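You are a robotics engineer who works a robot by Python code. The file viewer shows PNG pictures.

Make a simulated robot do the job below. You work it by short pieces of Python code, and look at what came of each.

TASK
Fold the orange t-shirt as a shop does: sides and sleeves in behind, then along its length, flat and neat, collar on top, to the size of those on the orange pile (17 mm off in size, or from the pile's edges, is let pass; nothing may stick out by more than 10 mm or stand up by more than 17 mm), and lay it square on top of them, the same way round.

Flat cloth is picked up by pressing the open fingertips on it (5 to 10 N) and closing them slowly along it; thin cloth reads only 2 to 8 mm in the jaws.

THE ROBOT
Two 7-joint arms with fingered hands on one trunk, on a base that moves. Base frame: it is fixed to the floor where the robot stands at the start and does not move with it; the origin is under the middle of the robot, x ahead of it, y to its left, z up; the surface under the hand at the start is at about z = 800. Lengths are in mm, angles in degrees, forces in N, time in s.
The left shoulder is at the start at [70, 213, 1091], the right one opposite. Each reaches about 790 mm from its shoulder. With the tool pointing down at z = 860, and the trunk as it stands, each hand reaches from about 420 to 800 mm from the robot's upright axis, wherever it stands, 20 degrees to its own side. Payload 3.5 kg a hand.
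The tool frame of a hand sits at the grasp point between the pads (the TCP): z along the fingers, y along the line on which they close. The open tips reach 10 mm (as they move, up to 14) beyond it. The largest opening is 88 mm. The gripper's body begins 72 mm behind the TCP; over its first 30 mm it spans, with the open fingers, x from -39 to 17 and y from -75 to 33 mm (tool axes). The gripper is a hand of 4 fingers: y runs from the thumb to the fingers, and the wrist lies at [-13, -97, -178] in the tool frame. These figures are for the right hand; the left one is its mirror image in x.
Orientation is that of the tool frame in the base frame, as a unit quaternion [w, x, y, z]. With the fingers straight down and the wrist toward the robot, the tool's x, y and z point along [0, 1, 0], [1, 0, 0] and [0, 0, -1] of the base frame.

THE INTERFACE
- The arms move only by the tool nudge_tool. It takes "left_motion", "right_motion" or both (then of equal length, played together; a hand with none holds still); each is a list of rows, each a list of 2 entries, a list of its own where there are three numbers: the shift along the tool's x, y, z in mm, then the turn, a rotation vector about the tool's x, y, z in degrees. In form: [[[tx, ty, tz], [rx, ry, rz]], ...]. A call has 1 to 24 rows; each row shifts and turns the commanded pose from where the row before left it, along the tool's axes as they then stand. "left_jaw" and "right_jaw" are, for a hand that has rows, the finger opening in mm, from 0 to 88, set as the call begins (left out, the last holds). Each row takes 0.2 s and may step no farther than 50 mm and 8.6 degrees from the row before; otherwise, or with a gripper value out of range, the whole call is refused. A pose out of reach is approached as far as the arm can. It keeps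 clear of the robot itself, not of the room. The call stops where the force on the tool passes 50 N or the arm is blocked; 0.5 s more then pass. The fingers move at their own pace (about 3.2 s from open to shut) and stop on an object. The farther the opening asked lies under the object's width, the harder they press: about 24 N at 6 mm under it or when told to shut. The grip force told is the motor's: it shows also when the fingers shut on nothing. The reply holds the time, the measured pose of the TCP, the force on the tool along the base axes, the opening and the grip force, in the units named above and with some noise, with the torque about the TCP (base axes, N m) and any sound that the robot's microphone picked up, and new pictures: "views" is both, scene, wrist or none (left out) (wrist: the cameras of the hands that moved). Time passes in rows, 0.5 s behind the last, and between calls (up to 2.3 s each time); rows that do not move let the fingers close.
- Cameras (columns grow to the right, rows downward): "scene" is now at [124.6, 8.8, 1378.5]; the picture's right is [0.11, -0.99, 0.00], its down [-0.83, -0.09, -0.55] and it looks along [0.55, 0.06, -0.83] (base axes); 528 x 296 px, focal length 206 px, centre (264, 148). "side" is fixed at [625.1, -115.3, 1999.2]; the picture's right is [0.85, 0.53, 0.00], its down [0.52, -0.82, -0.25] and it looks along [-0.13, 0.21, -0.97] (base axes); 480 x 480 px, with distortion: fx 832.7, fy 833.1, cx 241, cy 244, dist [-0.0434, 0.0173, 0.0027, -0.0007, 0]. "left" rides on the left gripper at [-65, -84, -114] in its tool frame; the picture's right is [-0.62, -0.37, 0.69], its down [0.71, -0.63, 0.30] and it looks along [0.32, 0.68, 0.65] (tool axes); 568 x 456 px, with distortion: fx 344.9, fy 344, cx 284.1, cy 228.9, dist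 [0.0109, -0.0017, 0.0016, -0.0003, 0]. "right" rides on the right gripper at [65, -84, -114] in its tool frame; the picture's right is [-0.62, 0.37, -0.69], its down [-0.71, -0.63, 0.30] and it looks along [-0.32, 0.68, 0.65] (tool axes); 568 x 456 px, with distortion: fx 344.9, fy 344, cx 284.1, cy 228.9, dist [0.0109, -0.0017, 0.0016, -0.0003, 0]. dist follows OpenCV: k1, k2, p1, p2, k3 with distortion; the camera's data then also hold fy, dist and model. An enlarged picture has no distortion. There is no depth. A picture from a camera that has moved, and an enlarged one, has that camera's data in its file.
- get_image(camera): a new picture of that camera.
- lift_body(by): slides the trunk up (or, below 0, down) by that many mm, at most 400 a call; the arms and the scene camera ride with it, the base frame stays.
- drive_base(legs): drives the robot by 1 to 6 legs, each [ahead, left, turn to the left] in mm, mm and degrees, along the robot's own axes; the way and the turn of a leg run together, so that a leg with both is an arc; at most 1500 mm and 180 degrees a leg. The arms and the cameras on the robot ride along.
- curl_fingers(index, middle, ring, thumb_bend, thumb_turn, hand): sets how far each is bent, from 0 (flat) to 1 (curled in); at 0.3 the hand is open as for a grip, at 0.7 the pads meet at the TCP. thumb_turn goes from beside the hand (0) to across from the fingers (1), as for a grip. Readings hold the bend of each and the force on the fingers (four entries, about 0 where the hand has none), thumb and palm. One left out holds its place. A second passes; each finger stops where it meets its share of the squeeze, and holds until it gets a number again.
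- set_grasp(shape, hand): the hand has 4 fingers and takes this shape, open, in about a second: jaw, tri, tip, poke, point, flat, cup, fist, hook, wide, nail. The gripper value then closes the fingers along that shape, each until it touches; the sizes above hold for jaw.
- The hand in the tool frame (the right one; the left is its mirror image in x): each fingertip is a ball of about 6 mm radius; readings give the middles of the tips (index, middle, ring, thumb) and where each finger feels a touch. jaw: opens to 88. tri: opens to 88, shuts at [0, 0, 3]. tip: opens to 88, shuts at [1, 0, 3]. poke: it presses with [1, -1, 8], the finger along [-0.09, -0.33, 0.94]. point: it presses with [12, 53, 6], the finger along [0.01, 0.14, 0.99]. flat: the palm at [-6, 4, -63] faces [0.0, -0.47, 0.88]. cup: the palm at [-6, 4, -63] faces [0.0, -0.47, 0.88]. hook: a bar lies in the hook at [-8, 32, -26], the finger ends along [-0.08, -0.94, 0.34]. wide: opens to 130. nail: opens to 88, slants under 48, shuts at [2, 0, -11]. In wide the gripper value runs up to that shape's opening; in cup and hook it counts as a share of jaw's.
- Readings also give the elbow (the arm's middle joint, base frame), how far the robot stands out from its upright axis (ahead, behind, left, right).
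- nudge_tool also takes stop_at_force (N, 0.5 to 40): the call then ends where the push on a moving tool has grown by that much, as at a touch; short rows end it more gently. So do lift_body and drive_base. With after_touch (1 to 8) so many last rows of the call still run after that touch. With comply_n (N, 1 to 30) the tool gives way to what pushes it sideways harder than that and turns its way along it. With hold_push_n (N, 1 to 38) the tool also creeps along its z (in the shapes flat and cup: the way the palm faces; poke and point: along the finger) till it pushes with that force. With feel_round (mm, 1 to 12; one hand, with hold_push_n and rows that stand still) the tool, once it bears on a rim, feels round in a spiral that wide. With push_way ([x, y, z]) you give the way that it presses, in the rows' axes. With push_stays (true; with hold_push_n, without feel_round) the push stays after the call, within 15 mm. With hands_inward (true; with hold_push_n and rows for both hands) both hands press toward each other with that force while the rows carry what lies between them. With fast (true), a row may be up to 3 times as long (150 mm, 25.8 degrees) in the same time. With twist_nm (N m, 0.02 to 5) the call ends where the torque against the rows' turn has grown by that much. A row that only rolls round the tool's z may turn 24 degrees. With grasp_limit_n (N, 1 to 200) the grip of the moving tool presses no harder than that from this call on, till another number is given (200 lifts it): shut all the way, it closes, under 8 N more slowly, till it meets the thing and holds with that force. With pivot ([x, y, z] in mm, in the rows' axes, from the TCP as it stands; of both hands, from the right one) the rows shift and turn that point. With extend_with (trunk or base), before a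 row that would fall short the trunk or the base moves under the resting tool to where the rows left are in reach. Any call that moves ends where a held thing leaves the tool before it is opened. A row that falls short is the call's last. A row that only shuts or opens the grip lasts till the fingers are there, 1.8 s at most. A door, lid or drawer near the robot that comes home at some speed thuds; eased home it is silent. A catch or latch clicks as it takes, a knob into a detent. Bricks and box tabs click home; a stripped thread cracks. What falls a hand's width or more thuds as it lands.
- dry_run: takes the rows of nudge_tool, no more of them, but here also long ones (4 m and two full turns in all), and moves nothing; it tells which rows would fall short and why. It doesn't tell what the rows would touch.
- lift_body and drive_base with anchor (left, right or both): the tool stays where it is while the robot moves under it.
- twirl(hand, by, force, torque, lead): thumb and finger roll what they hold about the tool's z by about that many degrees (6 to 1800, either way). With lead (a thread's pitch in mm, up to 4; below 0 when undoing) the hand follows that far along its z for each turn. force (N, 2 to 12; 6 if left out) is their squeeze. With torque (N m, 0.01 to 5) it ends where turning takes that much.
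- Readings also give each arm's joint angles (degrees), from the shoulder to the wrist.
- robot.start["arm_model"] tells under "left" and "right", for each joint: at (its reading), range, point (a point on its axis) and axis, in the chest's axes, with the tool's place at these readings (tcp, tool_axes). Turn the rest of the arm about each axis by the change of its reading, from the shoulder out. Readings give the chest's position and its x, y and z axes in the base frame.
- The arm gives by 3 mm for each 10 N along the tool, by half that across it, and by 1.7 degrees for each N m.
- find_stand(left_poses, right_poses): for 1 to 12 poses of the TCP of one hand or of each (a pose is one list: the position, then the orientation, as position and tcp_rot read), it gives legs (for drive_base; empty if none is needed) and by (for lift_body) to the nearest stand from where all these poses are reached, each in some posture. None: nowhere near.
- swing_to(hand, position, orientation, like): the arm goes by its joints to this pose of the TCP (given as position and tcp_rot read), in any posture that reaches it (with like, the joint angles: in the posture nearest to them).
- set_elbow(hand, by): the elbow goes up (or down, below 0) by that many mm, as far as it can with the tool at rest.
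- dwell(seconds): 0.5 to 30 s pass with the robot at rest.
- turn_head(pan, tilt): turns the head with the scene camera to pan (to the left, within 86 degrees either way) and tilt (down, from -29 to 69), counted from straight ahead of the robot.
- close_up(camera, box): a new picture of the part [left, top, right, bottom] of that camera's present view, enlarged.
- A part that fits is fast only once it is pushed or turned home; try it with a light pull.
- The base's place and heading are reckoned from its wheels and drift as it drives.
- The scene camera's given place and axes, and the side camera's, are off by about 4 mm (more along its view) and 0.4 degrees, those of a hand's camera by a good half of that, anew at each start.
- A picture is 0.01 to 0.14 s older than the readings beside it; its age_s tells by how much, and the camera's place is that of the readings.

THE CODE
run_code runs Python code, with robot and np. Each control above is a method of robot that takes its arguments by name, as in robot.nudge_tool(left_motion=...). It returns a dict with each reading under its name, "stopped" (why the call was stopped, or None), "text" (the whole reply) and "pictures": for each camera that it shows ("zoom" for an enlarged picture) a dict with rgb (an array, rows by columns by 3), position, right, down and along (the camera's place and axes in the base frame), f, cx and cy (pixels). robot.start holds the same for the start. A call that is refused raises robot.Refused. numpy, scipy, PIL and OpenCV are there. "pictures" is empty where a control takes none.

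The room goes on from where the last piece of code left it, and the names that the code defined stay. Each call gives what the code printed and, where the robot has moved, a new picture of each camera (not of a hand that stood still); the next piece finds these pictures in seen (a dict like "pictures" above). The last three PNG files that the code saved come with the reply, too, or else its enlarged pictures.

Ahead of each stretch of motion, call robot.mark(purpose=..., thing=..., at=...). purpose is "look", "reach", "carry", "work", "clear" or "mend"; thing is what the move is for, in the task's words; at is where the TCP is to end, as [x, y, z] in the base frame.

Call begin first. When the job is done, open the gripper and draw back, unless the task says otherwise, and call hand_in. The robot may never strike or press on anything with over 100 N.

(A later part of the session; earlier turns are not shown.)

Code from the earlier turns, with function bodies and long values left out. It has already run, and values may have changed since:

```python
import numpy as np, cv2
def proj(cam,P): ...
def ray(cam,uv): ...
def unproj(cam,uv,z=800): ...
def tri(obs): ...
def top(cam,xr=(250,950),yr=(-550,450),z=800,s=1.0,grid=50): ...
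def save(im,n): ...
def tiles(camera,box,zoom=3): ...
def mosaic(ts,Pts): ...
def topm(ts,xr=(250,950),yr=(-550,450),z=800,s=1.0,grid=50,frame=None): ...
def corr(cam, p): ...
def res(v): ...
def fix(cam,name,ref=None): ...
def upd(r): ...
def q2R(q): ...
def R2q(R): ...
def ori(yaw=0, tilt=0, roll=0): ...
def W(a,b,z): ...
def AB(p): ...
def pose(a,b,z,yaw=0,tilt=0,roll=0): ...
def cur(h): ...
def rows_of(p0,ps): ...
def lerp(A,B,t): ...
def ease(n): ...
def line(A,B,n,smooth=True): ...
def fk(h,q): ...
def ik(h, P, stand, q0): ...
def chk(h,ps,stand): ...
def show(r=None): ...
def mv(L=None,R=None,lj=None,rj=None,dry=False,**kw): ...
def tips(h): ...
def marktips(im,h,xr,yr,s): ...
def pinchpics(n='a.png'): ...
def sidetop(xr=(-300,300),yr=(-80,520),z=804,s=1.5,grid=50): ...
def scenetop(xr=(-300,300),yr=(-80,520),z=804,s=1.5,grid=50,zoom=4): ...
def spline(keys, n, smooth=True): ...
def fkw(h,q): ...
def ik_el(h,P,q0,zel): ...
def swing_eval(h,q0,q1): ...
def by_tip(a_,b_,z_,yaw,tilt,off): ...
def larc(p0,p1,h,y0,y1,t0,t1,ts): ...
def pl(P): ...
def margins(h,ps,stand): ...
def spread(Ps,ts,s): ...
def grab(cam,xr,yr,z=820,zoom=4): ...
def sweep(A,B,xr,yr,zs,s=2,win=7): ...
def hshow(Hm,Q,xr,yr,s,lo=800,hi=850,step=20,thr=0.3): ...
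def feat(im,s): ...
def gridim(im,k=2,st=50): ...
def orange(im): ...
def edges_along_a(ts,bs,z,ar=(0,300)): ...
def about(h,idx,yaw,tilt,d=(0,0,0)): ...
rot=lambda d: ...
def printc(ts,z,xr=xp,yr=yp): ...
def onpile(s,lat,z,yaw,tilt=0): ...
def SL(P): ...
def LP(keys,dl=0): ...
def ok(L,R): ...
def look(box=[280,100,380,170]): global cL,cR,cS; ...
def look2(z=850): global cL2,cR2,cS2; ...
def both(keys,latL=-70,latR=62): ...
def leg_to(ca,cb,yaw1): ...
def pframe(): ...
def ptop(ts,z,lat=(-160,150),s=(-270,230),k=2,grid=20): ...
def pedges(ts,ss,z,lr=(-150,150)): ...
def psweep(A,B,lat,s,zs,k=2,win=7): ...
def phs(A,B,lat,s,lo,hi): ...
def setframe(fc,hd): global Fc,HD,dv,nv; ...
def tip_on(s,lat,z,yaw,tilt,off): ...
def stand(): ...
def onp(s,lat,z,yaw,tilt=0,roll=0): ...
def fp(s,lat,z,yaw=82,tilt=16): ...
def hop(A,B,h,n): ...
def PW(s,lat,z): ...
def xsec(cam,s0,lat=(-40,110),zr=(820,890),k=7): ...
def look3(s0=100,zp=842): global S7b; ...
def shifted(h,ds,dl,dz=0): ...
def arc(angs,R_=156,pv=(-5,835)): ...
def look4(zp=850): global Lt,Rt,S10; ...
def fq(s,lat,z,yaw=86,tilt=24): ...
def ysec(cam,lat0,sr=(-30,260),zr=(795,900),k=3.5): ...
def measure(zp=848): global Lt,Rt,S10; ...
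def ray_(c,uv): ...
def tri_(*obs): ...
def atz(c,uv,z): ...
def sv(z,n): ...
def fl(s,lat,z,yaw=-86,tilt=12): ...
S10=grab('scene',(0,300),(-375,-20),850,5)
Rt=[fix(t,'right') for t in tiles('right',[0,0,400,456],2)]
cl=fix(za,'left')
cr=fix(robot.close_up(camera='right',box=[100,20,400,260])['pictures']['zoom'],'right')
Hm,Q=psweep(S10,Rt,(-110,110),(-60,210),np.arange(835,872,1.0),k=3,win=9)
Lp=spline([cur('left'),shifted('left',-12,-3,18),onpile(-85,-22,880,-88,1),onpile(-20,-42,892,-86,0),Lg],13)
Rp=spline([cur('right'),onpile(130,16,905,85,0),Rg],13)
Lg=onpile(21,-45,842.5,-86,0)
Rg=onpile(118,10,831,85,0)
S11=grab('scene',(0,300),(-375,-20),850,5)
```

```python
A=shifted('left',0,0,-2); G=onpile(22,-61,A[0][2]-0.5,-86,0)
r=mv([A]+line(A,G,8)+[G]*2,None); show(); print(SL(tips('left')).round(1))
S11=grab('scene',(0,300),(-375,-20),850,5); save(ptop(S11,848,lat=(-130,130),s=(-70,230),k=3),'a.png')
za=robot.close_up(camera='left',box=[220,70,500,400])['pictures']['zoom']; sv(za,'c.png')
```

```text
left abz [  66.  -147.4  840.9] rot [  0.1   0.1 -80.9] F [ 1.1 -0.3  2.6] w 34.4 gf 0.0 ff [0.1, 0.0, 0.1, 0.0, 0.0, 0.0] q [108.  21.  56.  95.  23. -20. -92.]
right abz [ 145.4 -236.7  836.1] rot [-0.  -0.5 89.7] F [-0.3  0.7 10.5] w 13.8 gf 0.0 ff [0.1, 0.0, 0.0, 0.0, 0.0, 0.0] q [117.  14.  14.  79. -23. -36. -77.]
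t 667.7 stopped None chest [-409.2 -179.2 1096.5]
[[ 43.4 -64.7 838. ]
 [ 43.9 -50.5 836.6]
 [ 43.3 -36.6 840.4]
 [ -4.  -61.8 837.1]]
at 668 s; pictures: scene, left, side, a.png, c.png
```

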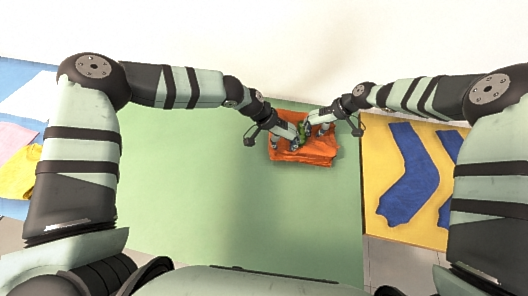

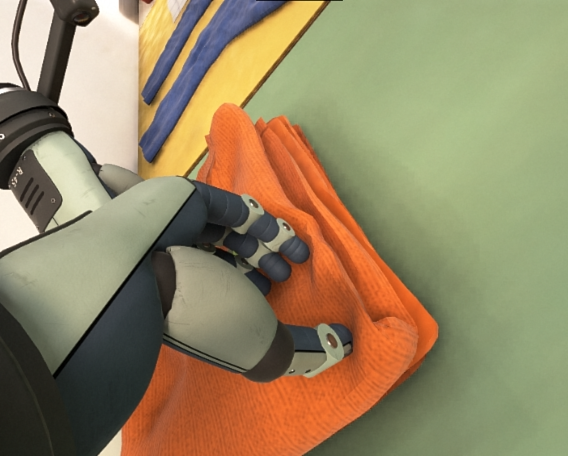

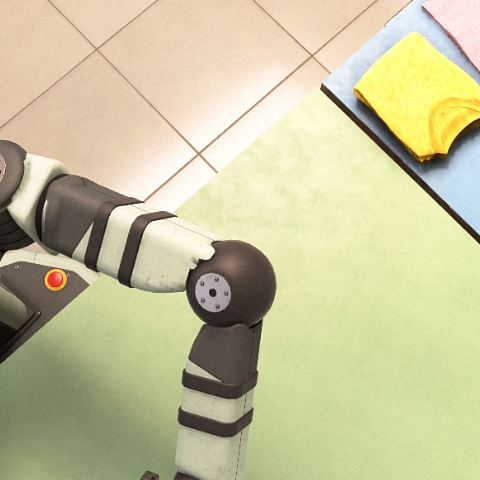

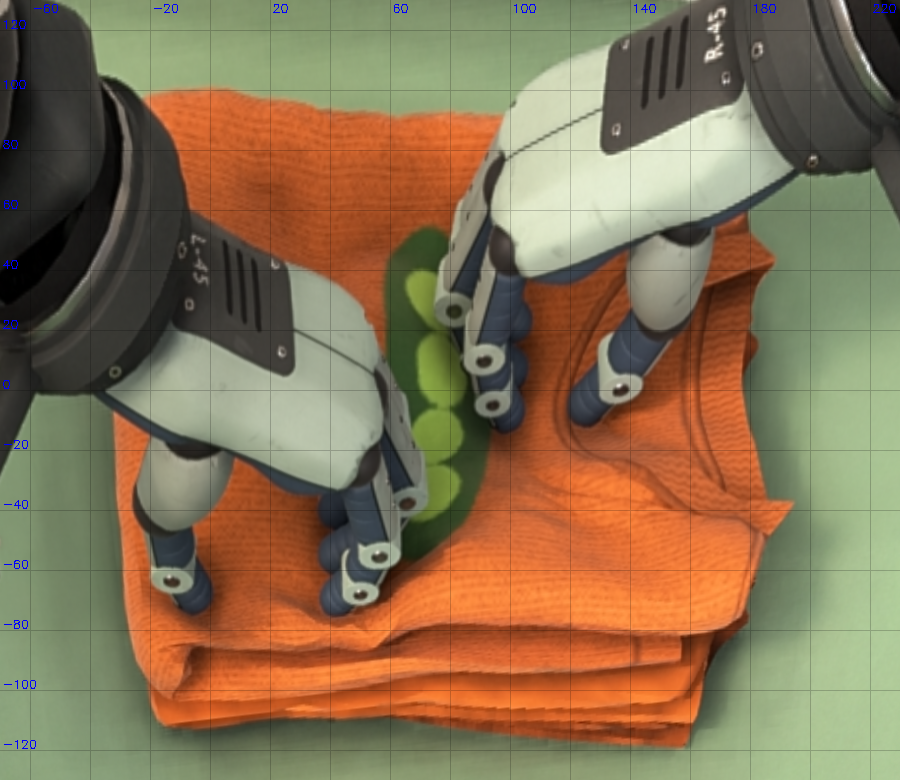

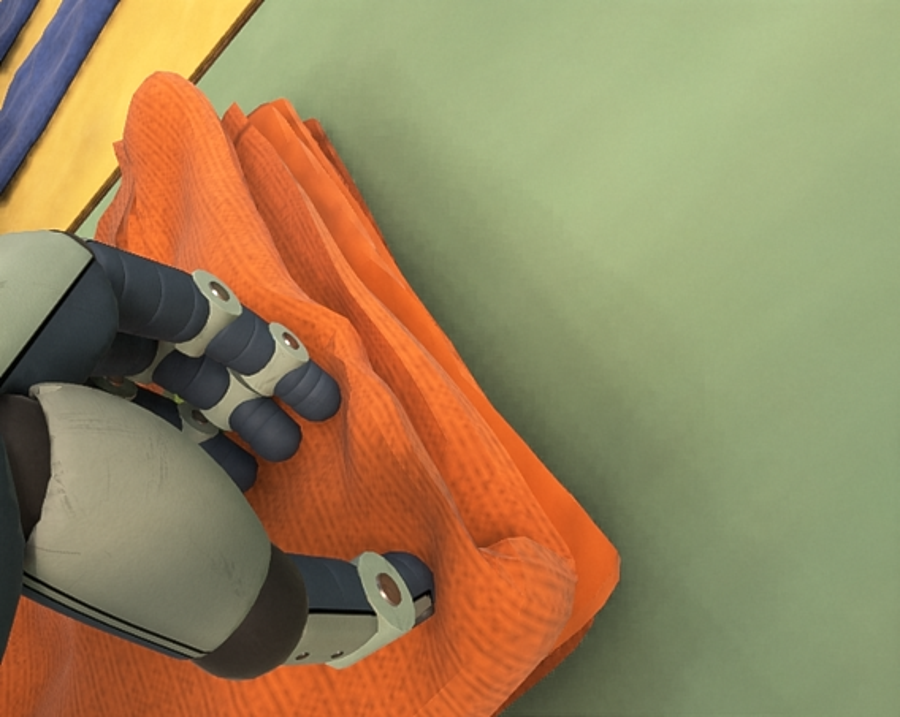

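```python
upd(robot.dwell(seconds=6))
Lg=onpile(-100,-80,900,-72,12)
Lp=spline([cur('left'),shifted('left',0,0,28),shifted('left',-25,-4,52),Lg],9)+[Lg]*5
Rg=onpile(56,8,872,85,0)
Rp=[cur('right')]*2+spline([cur('right'),shifted('right',0,0,32),shifted('right',-25,0,46),Rg],12)
print(ok(Lp,Rp))
robot.mark(purpose='work',thing='orange t-shirt (press the hump flat)',at=list(map(float,onpile(56,8,835,85,0)[0])))
r=mv(Lp,Rp); show()
S11=grab('scene',(0,300),(-375,-20),850,5); save(ptop(S11,848,lat=(-130,130),s=(-70,230),k=3),'a.png')
za=robot.close_up(camera='left',box=[150,50,450,350])['pictures']['zoom']; sv(za,'c.png')
```

```text
True
left abz [ 36.6 -28.1 899. ] rot [ -7.1 -10.5 -66.9] F [-0.6 -0.3  0.7] w 36.1 gf 0.0 ff [0.0, 0.1, 0.1, 0.1, 0.0, 0.0] q [117.  54.  54. 115.  22. -16. -94.]
right abz [ 136.8 -176.5  866.2] rot [ 0.1  0.3 90.2] F [ 0.2 -0.  -0.5] w 14.5 gf 0.1 ff [0.1, 0.0, 0.0, 0.0, 0.0, 0.1] q [120.   9.  20.  80. -18. -36. -72.]
t 677.9 stopped None chest [-408.2 -178.3 1096.6]
at 678 s; pictures: scene, right, left, side, a.png, c.png
```

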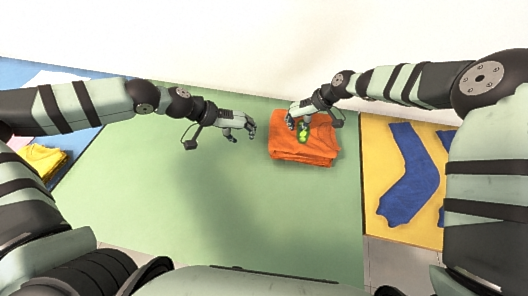

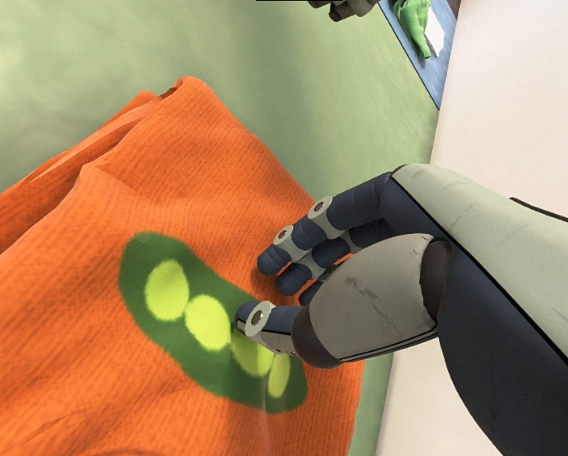

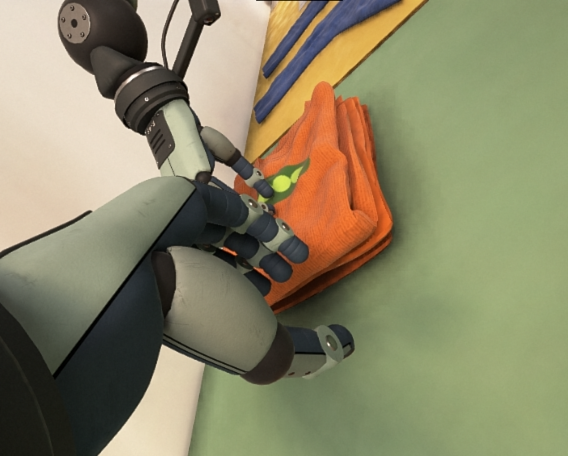

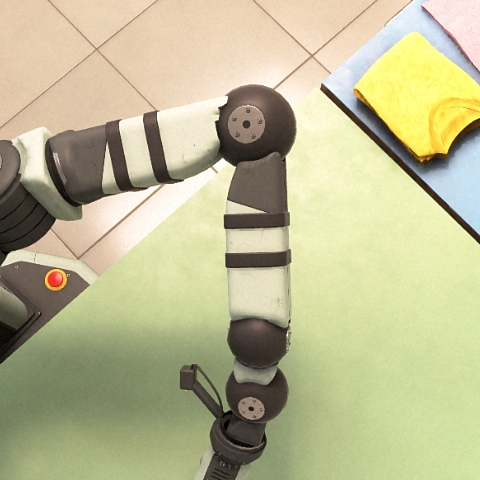

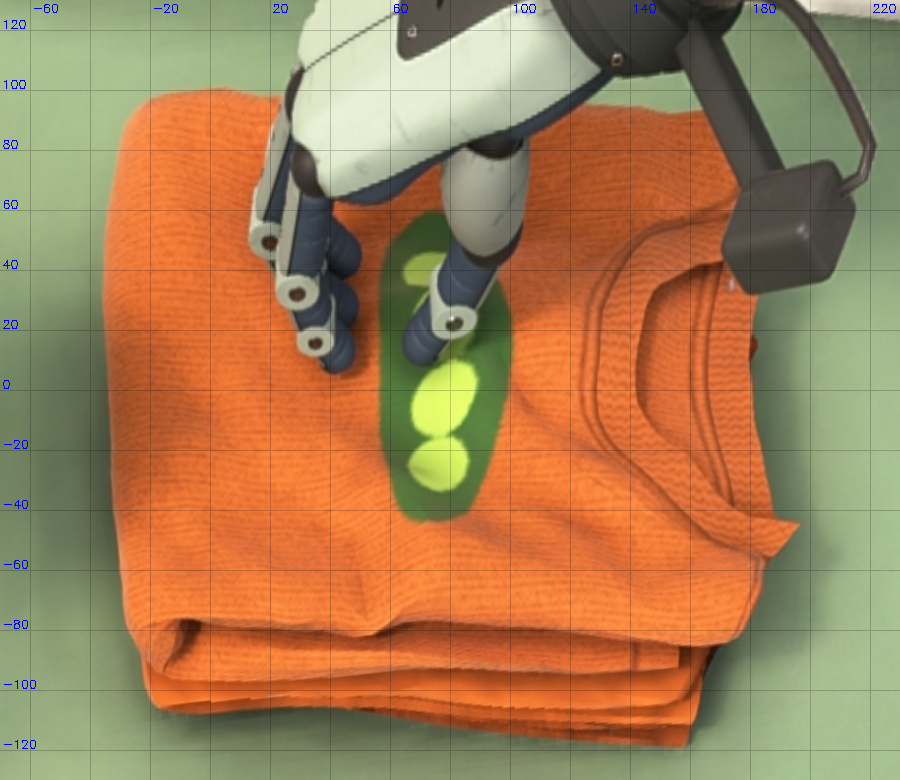

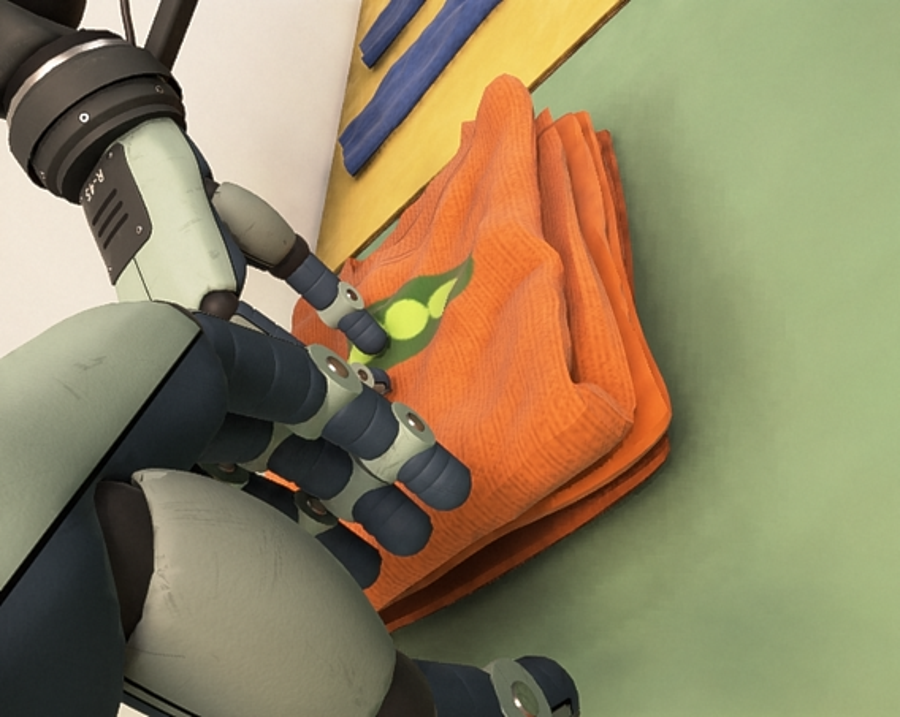

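```python
B=onpile(57,8,829,85,0)
r=mv(None,line(cur('right'),B,10,False),stop_at_force=12); show()
upd(robot.dwell(seconds=6))
Rg=onpile(170,30,938,85,0)
robot.mark(purpose='clear',thing='orange t-shirt',at=list(map(float,Rg[0])))
r=mv(None,spline([cur('right'),shifted('right',0,0,35),shifted('right',25,5,70),Rg],12),rj=24); show()
S10=grab('scene',(0,300),(-375,-20),850,5)
Rt=[fix(t,'right') for t in tiles('right',[0,0,400,456],2)]
save(ptop(S10,848,lat=(-130,130),s=(-70,230),k=3),'a.png')
Hm,Q=psweep(S10,Rt,(-110,110),(-60,210),np.arange(835,872,1.0),k=3,win=7)
save(hshow(Hm,Q,(-110,110),(-210,60),3,835,872),'b.png')
za=robot.close_up(camera='left',box=[200,60,450,330])['pictures']['zoom']; sv(za,'c.png'); cl=fix(za,'left')
```

```text
left abz [ 35.6 -28.2 899.2] rot [ -7.  -10.5 -66.9] F [-0.7 -0.1  0.7] w 36.1 gf 0.1 ff [0.0, 0.0, 0.0, 0.1, 0.0, 0.0] q [116.  54.  54. 115.  22. -16. -94.]
right abz [ 139.  -177.6  835.5] rot [ 0.  -0.4 90.2] F [ 0.   0.2 11. ] w 13.8 gf 0.2 ff [0.0, 0.1, 0.0, 0.0, 0.0, 0.0] q [115.   8.  20.  78. -19. -34. -73.]
t 680.4 stopped None chest [-409.7 -178.5 1096.9]
left abz [ 36.6 -28.6 899.2] rot [ -7.1 -10.5 -66.9] F [-0.7  0.1  0.9] w 36.1 gf 0.1 ff [0.0, 0.0, 0.0, 0.0, 0.1, 0.0] q [117.  54.  54. 115.  22. -16. -94.]
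right abz [ 169.9 -289.6  933.1] rot [-0.2  0.2 89.8] F [ 0.  -0.1 -0.3] w 24.4 gf 0.1 ff [0.0, 0.0, 0.1, 0.0, 0.1, 0.0] q [126.  20.  14.  74. -23. -53. -74.]
t 690.2 stopped None chest [-408.2 -179.  1096.7]
at 690 s; pictures: scene, right, side, a.png, b.png, c.png
```

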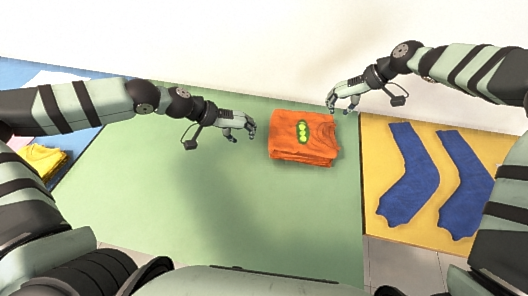

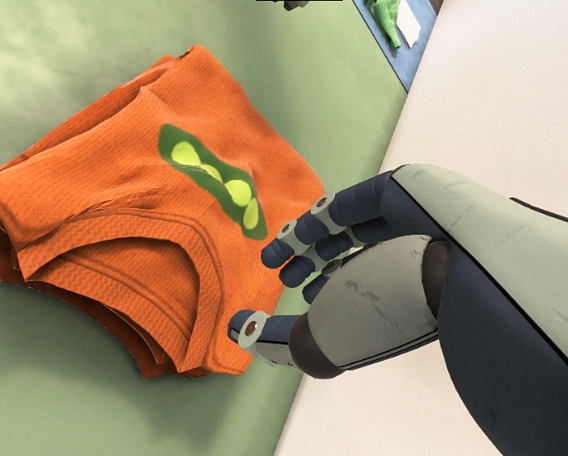

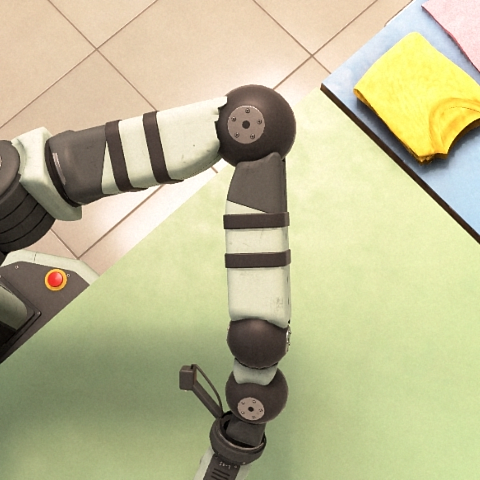

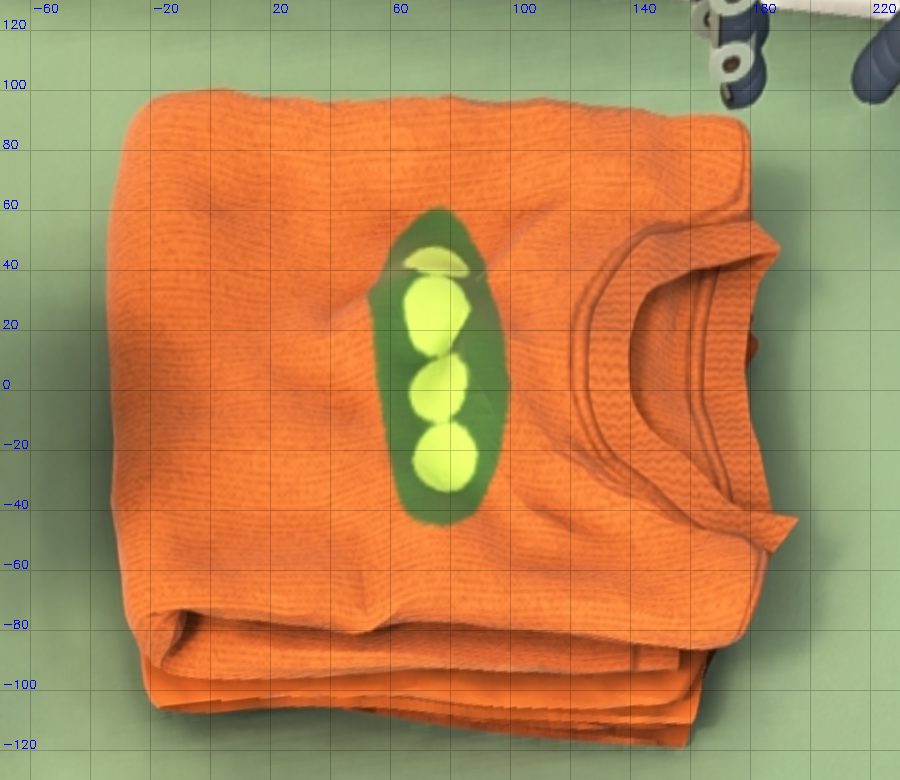

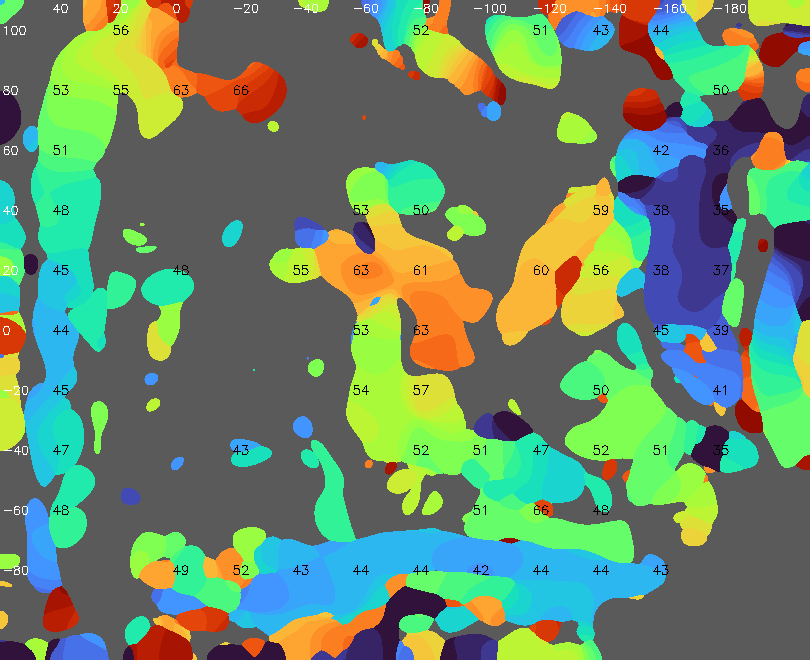

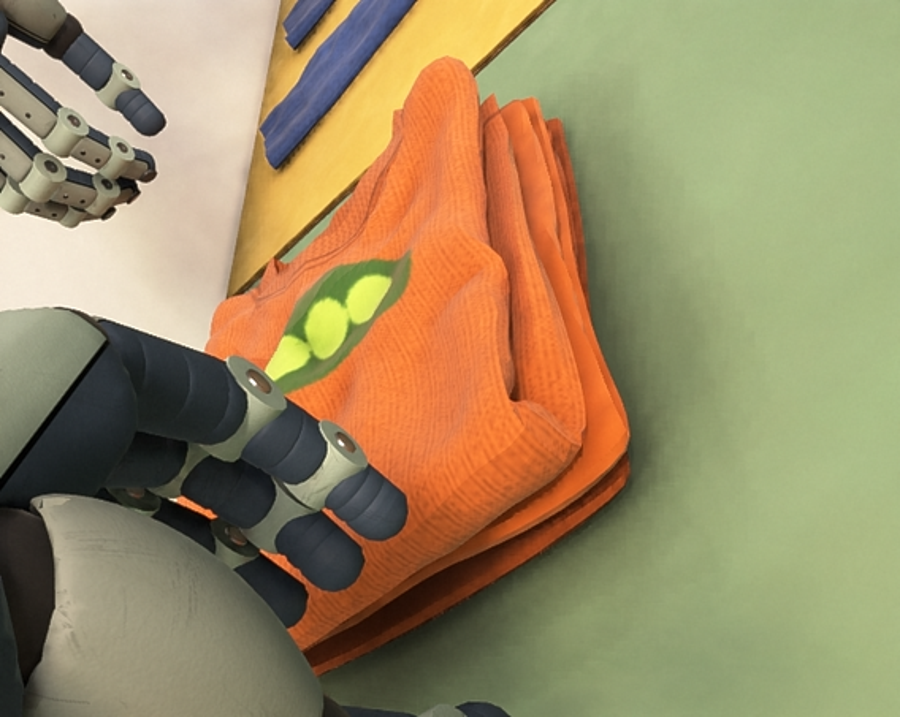

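```python
show()
z1=robot.close_up(camera='scene',box=[258,98,350,174])['pictures']['zoom']; c1=fix(z1,'scene'); sv(z1,'a.png')
z3=robot.close_up(camera='right',box=[110,90,310,270])['pictures']['zoom']; c3=fix(z3,'right'); sv(z3,'b.png')
z4=robot.close_up(camera='right',box=[0,180,260,400])['pictures']['zoom']; c4=fix(z4,'right'); sv(z4,'c.png')
```

```text
left abz [ 36.6 -28.6 899.2] rot [ -7.1 -10.5 -66.9] F [-0.7  0.1  0.9] w 36.1 gf 0.1 ff [0.0, 0.0, 0.0, 0.0, 0.1, 0.0] q [117.  54.  54. 115.  22. -16. -94.]
right abz [ 169.9 -289.6  933.1] rot [-0.2  0.2 89.8] F [ 0.  -0.1 -0.3] w 24.4 gf 0.1 ff [0.0, 0.0, 0.1, 0.0, 0.1, 0.0] q [126.  20.  14.  74. -23. -53. -74.]
t 690.2 stopped None chest [-408.2 -179.  1096.7]
at 690 s; pictures: a.png, b.png, c.png
```

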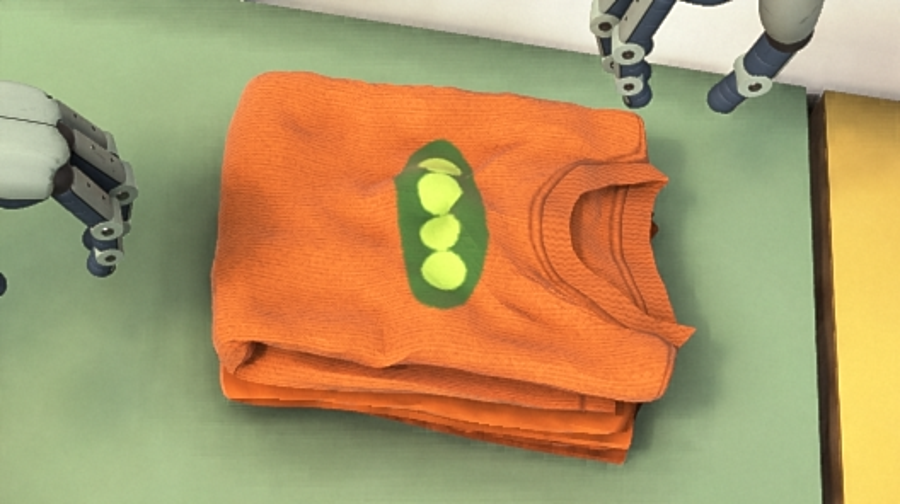

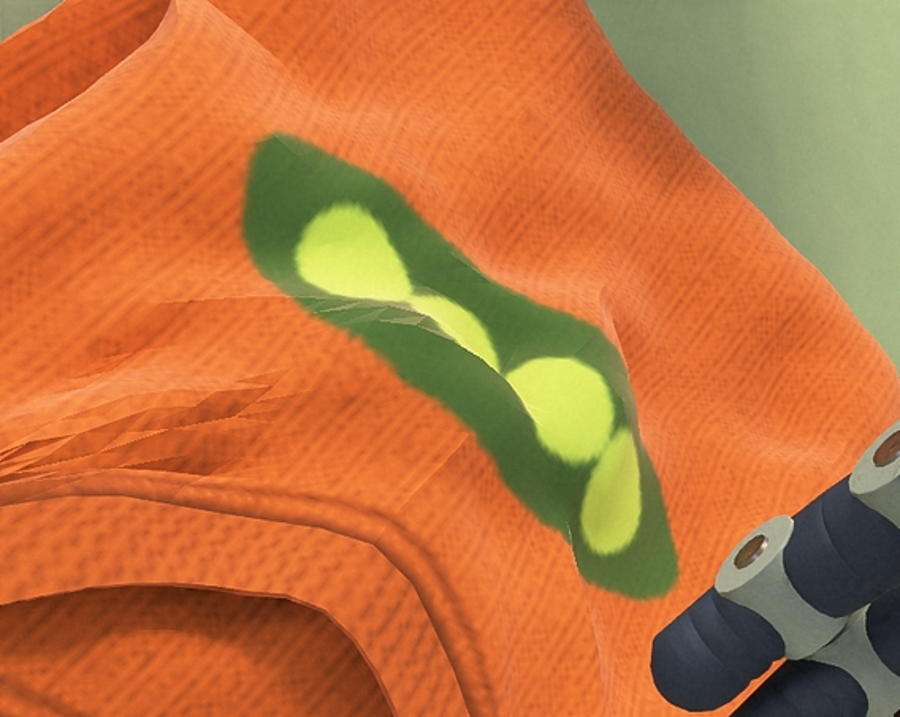

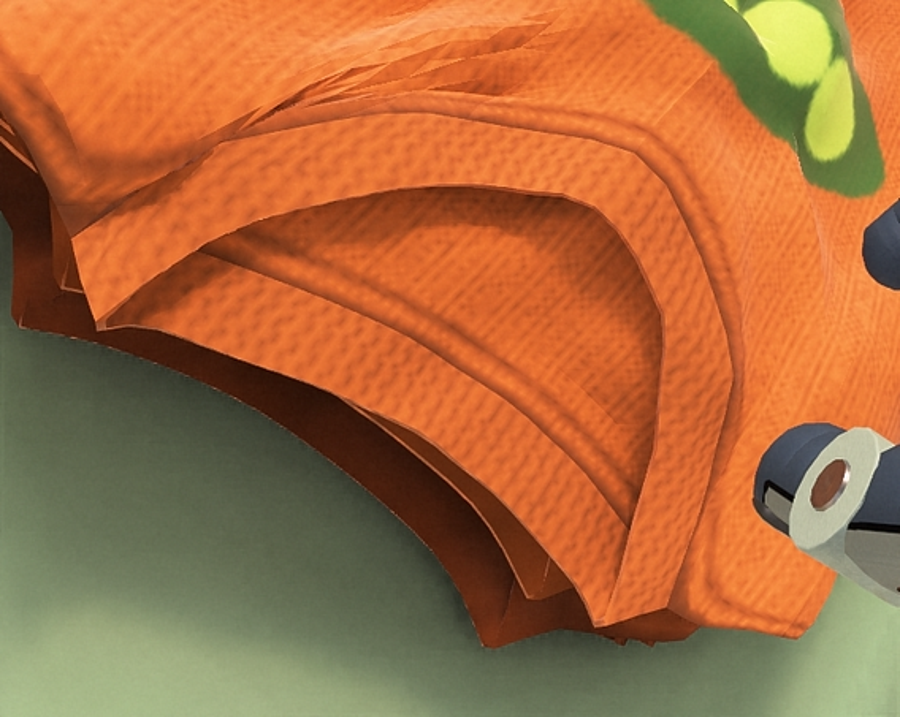

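```python
print('j12',tri_((c1,(441,251)),(c3,(411,296))),tri_((c1,(441,251)),(cl,(349,316))))
print('j23',tri_((c1,(445,214)),(c3,(503,374))),tri_((c1,(445,214)),(cl,(308,343))))
print('pea3 corner',tri_((c1,(463,196)),(c3,(535,420))))
print('print near end',tri_((c1,(443,308)),(c3,(262,140))))
print('print far end',tri_((c1,(440,140)),(c3,(662,595))))
print('kink',tri_((c1,(385,367)),(c3,(172,5))),tri_((c1,(385,367)),(cl,(503,262))))
print('near tip',tri_((c1,(696,329)),(c4,(100,328))))
print('far tip',tri_((c1,(669,179)),(c4,(598,625))))
print('far shoulder',tri_((c1,(644,119)),(c4,(802,637))))
print('hem corner',tri_((c1,(614,413)),(cl,(493,94))))
print('pile corners',tri_((c1,(630,449)),(cl,(538,98))),tri_((c1,(623,464)),(cl,(562,120))),tri_((c1,(228,398)),(cl,(630,437))))
print('shirt fold near corner',tri_((c1,(230,371)),(cl,(581,445))),'loop top',tri_((c1,(250,342)),(cl,(510,400))))
print('pile tips low',atz(c4,(485,645),803),atz(c4,(20,325),803),'upper',atz(c4,(530,599),818),atz(c4,(62,288),818))
for z in (816,820): print('upper pile fold',atz(cl,(600,480),z),atz(cl,(520,520),z),atz(cl,(430,572),z))
save(xsec(cl,-26,lat=(-110,110),zr=(790,890),k=4),'a.png')
```

```text
j12 (array([ 75.6, -16.1, 855.6]), array([0.6, 0.6])) (array([ 76.3, -15.3, 852.5]), array([0.8, 0.8]))
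j23 (array([ 76.6,   4.4, 858.9]), array([0.8, 0.8])) (array([ 77.6,   5.5, 854.8]), array([1., 1.]))
pea3 corner (array([ 84.4,  12.3, 864.4]), array([0.9, 0.9]))
print near end (array([ 76.5, -50.9, 858.3]), array([0.7, 0.7]))
print far end (array([ 75.7,  61.9, 845.3]), array([0.6, 0.6]))
kink (array([ 52.9, -77. , 842.3]), array([0.1, 0.1])) (array([ 52.7, -77.9, 843.3]), array([0.4, 0.4]))
near tip (array([196.5, -41.4, 846.3]), array([0.3, 0.3]))
far tip (array([192.2,  52.1, 842.4]), array([0.2, 0.2]))
far shoulder (array([178.3,  84.1, 853.5]), array([1.9, 1.9]))
hem corner (array([159.1, -85.6, 836.3]), array([0.2, 0.2]))
pile corners (array([171.3, -92.6, 815.7]), array([0.4, 0.4])) (array([172. , -92.7, 800.4]), array([0.5, 0.5])) (array([-18.9, -91.3, 822.6]), array([0.8, 0.8]))
shirt fold near corner (array([-19.1, -81. , 830.2]), array([0.9, 0.9])) loop top (array([-10.6, -75.5, 849.9]), array([0.3, 0.3]))
pile tips low [196.1  50.3 803. ] [191.4 -50.4 803. ] upper [188.4  47.7 818. ] [187.  -49.5 818. ]
upper pile fold [-20.9 -77.1 816. ] [-18.2 -48.8 816. ] [-17.2 -11.7 816. ]
upper pile fold [-24.4 -79.2 820. ] [-21.8 -51.6 820. ] [-20.8 -15.3 820. ]
at 690 s; pictures: a.png
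```

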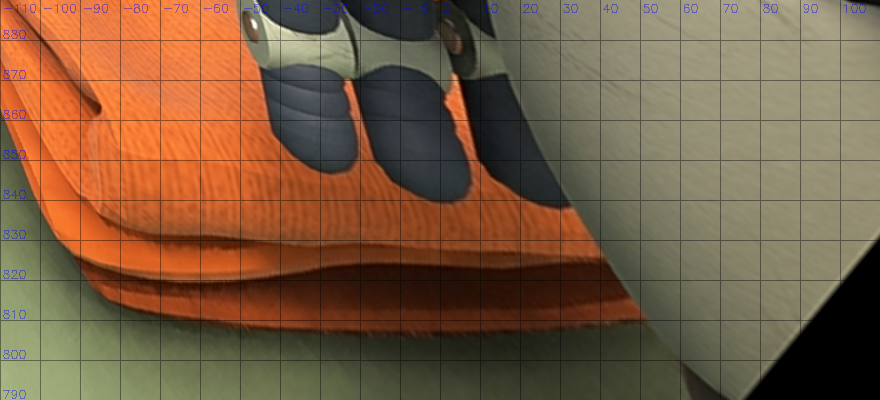

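```python
robot.mark(purpose='work',thing='orange t-shirt (pat the top flat)',at=list(map(float,fq(27,12,834,86,24.5)[0])))
upd(robot.set_grasp(shape='flat',hand='right'))
Rp=spline([cur('right'),fq(45,18,922,86,14),fq(27,12,878,86,24.5)],8)
print(ok(None,Rp))
r=mv(None,Rp); print(SL(tips('right')).round(1))
A=cur('right'); B=shifted('right',0,0,-54)
r=mv(None,line(A,B,14,False),stop_at_force=15); show(); print(SL(tips('right')).round(1))
zb=robot.close_up(camera='scene',box=[225,85,385,180])['pictures']['zoom']; sv(zb,'a.png')
za=robot.close_up(camera='left',box=[150,0,450,300])['pictures']['zoom']; sv(za,'b.png')
```

```text
True
[[ 37.2  -7.8 878.5]
 [ 27.1  10.6 877.9]
 [ 37.2  29.9 877.8]
 [ 71.8 -34.7 881.3]]
left abz [ 36.  -28.3 898.9] rot [ -7.  -10.5 -66.9] F [-0.3 -0.1  0.5] w 36.1 gf 0.0 ff [0.1, 0.1, 0.0, 0.0, 0.0, 0.0] q [116.  54.  54. 115.  22. -16. -94.]
right abz [ 131.1 -220.9  779.8] rot [ 20.2 -19.7  89.5] F [ 0.3  0.4 12.9] w 0.0 gf 0.1 ff [0.0, 0.0, 0.0, 0.1, 0.0, 0.1] q [ 93.  26.  27.  68. -41. -39. -83.]
t 696.5 stopped None chest [-409.8 -179.1 1097. ]
[[ 34.2  -7.7 834. ]
 [ 27.7  10.7 833.4]
 [ 36.7  28.6 834. ]
 [ 71.6 -35.1 835.9]]
at 697 s; pictures: scene, right, side, a.png, b.png
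```

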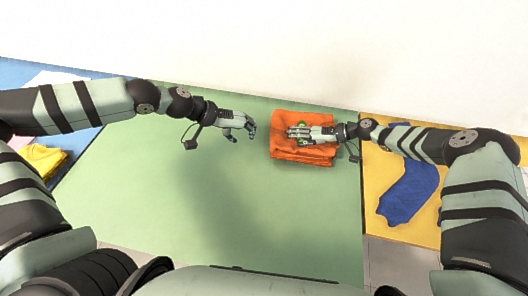

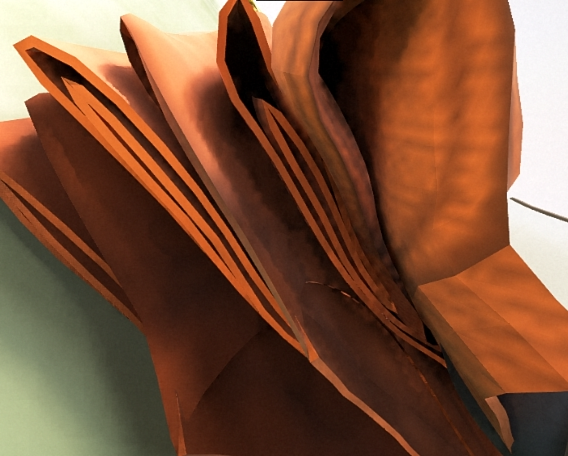

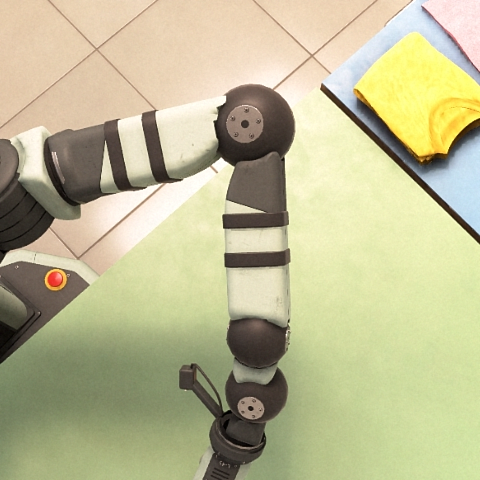

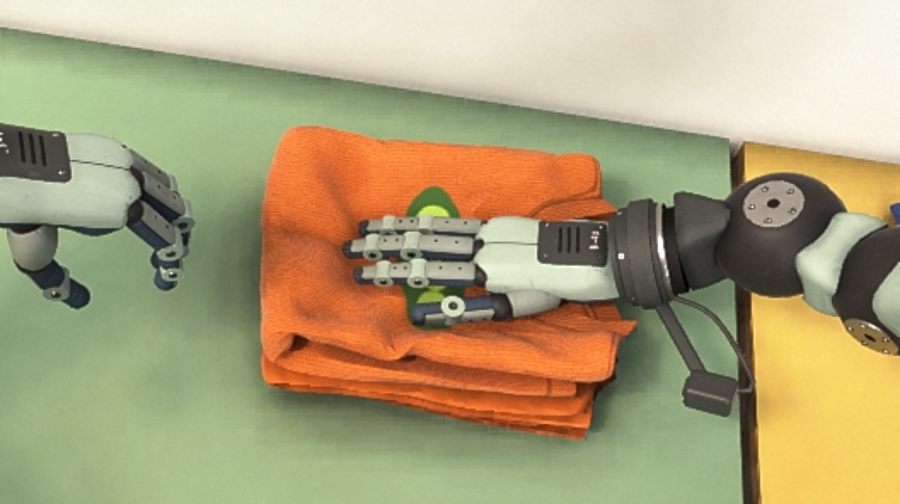

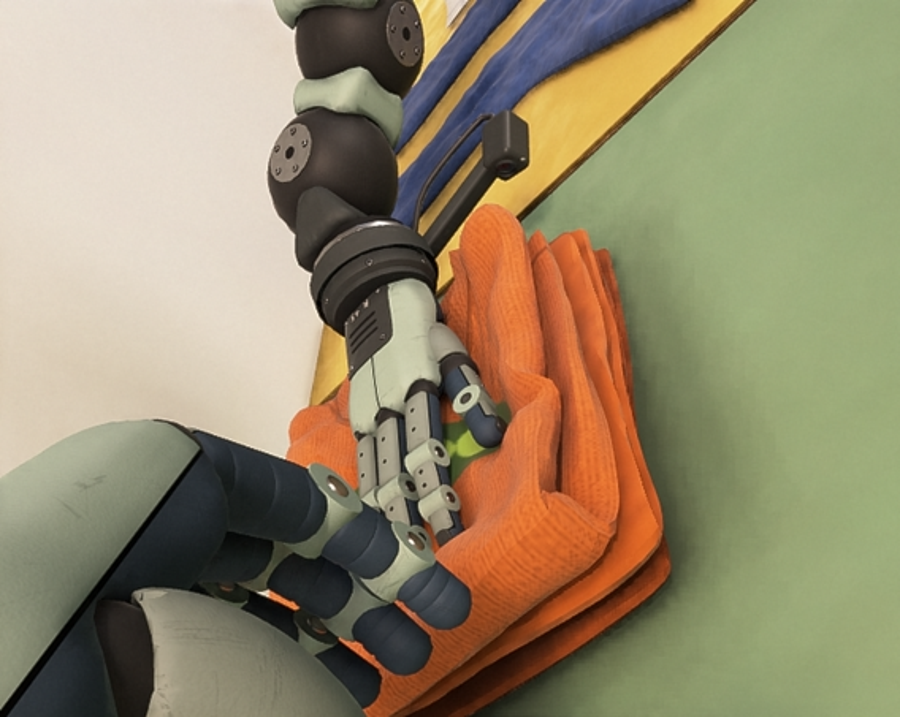

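```python
upd(robot.dwell(seconds=5))
Rg=onpile(170,30,938,85,0)
robot.mark(purpose='clear',thing='orange t-shirt',at=list(map(float,Rg[0])))
r=mv(None,spline([cur('right'),shifted('right',0,0,40),shifted('right',10,3,85),Rg],14)); show()
S10=grab('scene',(0,300),(-375,-20),850,5)
Rt=[fix(t,'right') for t in tiles('right',[0,0,400,456],2)]
save(ptop(S10,848,lat=(-130,130),s=(-70,230),k=3),'a.png')
Hm,Q=psweep(S10,Rt,(-110,110),(-60,210),np.arange(835,872,1.0),k=3,win=7)
save(hshow(Hm,Q,(-110,110),(-210,60),3,835,872),'b.png')
za=robot.close_up(camera='left',box=[200,60,450,330])['pictures']['zoom']; sv(za,'c.png'); cl=fix(za,'left')
```

```text
left abz [ 36.7 -28.1 898.9] rot [ -7.1 -10.5 -66.9] F [-0.5 -0.   0.6] w 36.1 gf 0.0 ff [0.0, 0.1, 0.0, 0.1, 0.0, 0.1] q [117.  54.  54. 115.  22. -16. -94.]
right abz [ 169.9 -285.8  932.1] rot [-0.7  0.8 89.7] F [ 0.  -0.5 -0.5] w 80.6 gf 0.0 ff [0.0, 0.0, 0.0, 0.0, 0.0, 0.0] q [126.  19.  14.  74. -22. -52. -74.]
t 706.4 stopped None chest [-408.4 -178.8 1096.5]
at 706 s; pictures: scene, right, side, a.png, b.png, c.png
```

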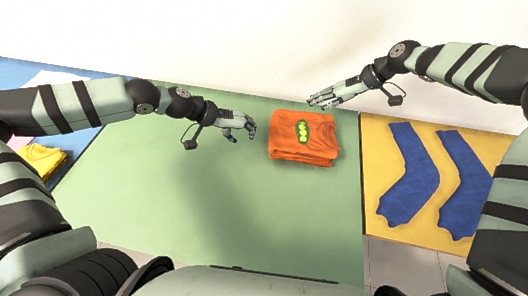

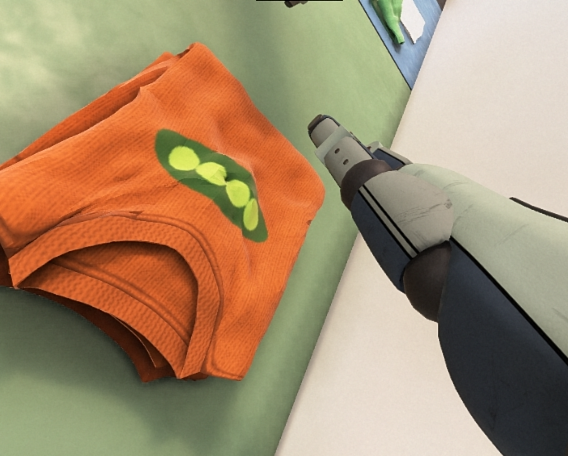

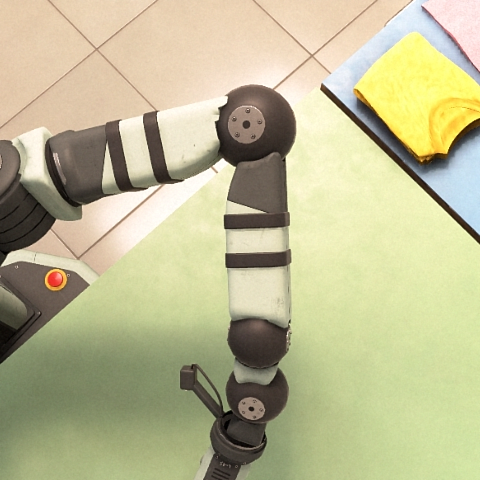

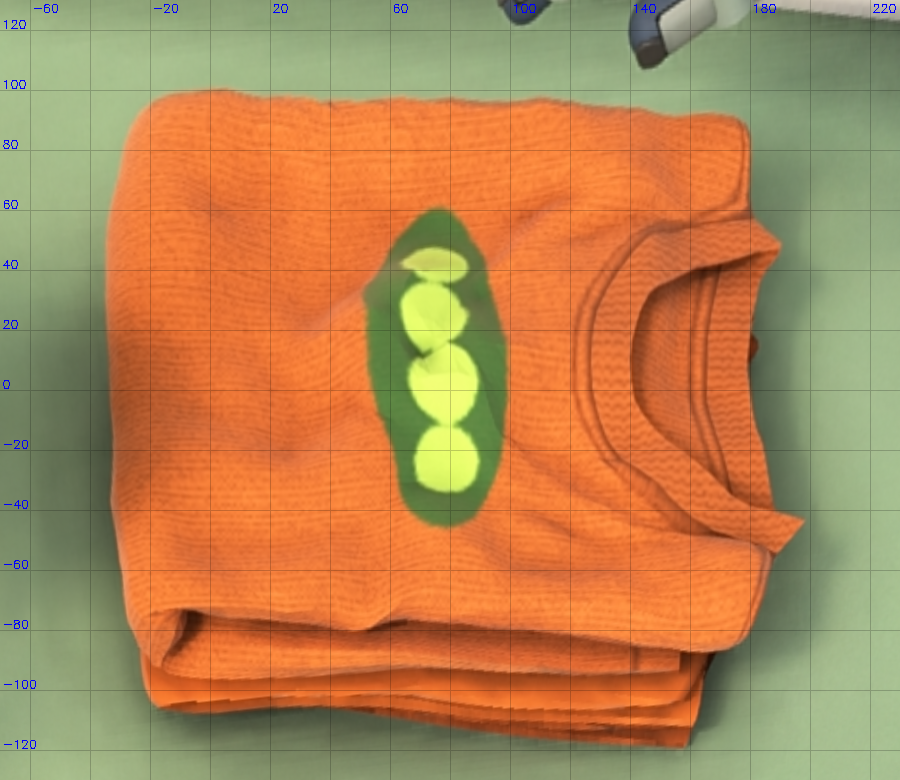

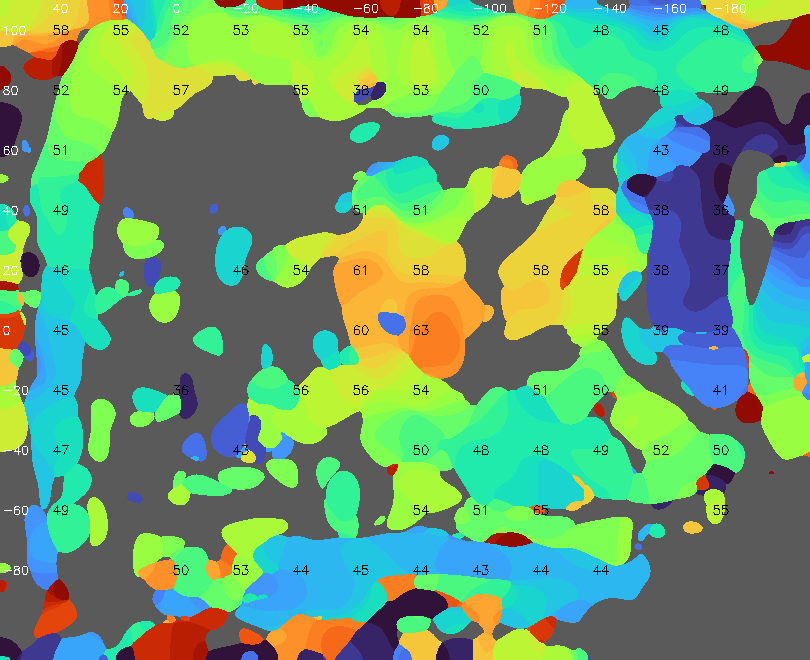

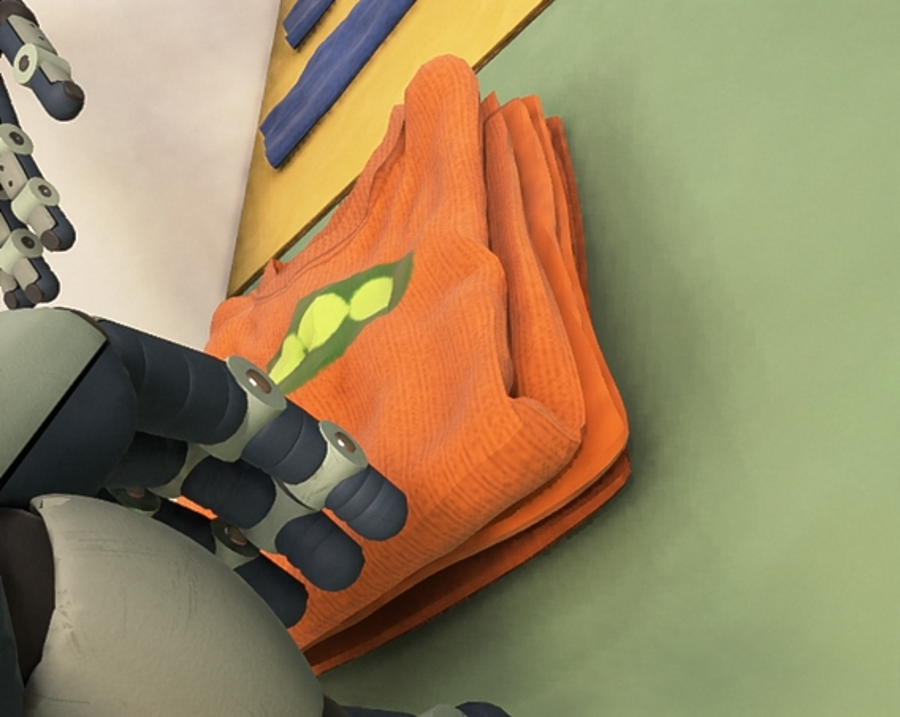

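```python
z1=robot.close_up(camera='scene',box=[258,98,350,174])['pictures']['zoom']; c1=fix(z1,'scene'); sv(z1,'a.png')
z4=robot.close_up(camera='right',box=[0,170,290,400])['pictures']['zoom']; c4=fix(z4,'right'); sv(z4,'b.png')
good=Q>0.5
ss=np.linspace(-60,210,Hm.shape[1]); ll=np.linspace(110,-110,Hm.shape[0]); SS,LL=np.meshgrid(ss,ll)
m=good&(SS>-25)&(SS<175)&(LL>-70)&(LL<90)
print(m.mean(),np.percentile(Hm[m],[10,25,50,75,90,97]))
```

```text
0.12107557052001497 [838. 848. 851. 857. 860. 862.]
at 706 s; pictures: a.png, b.png
```

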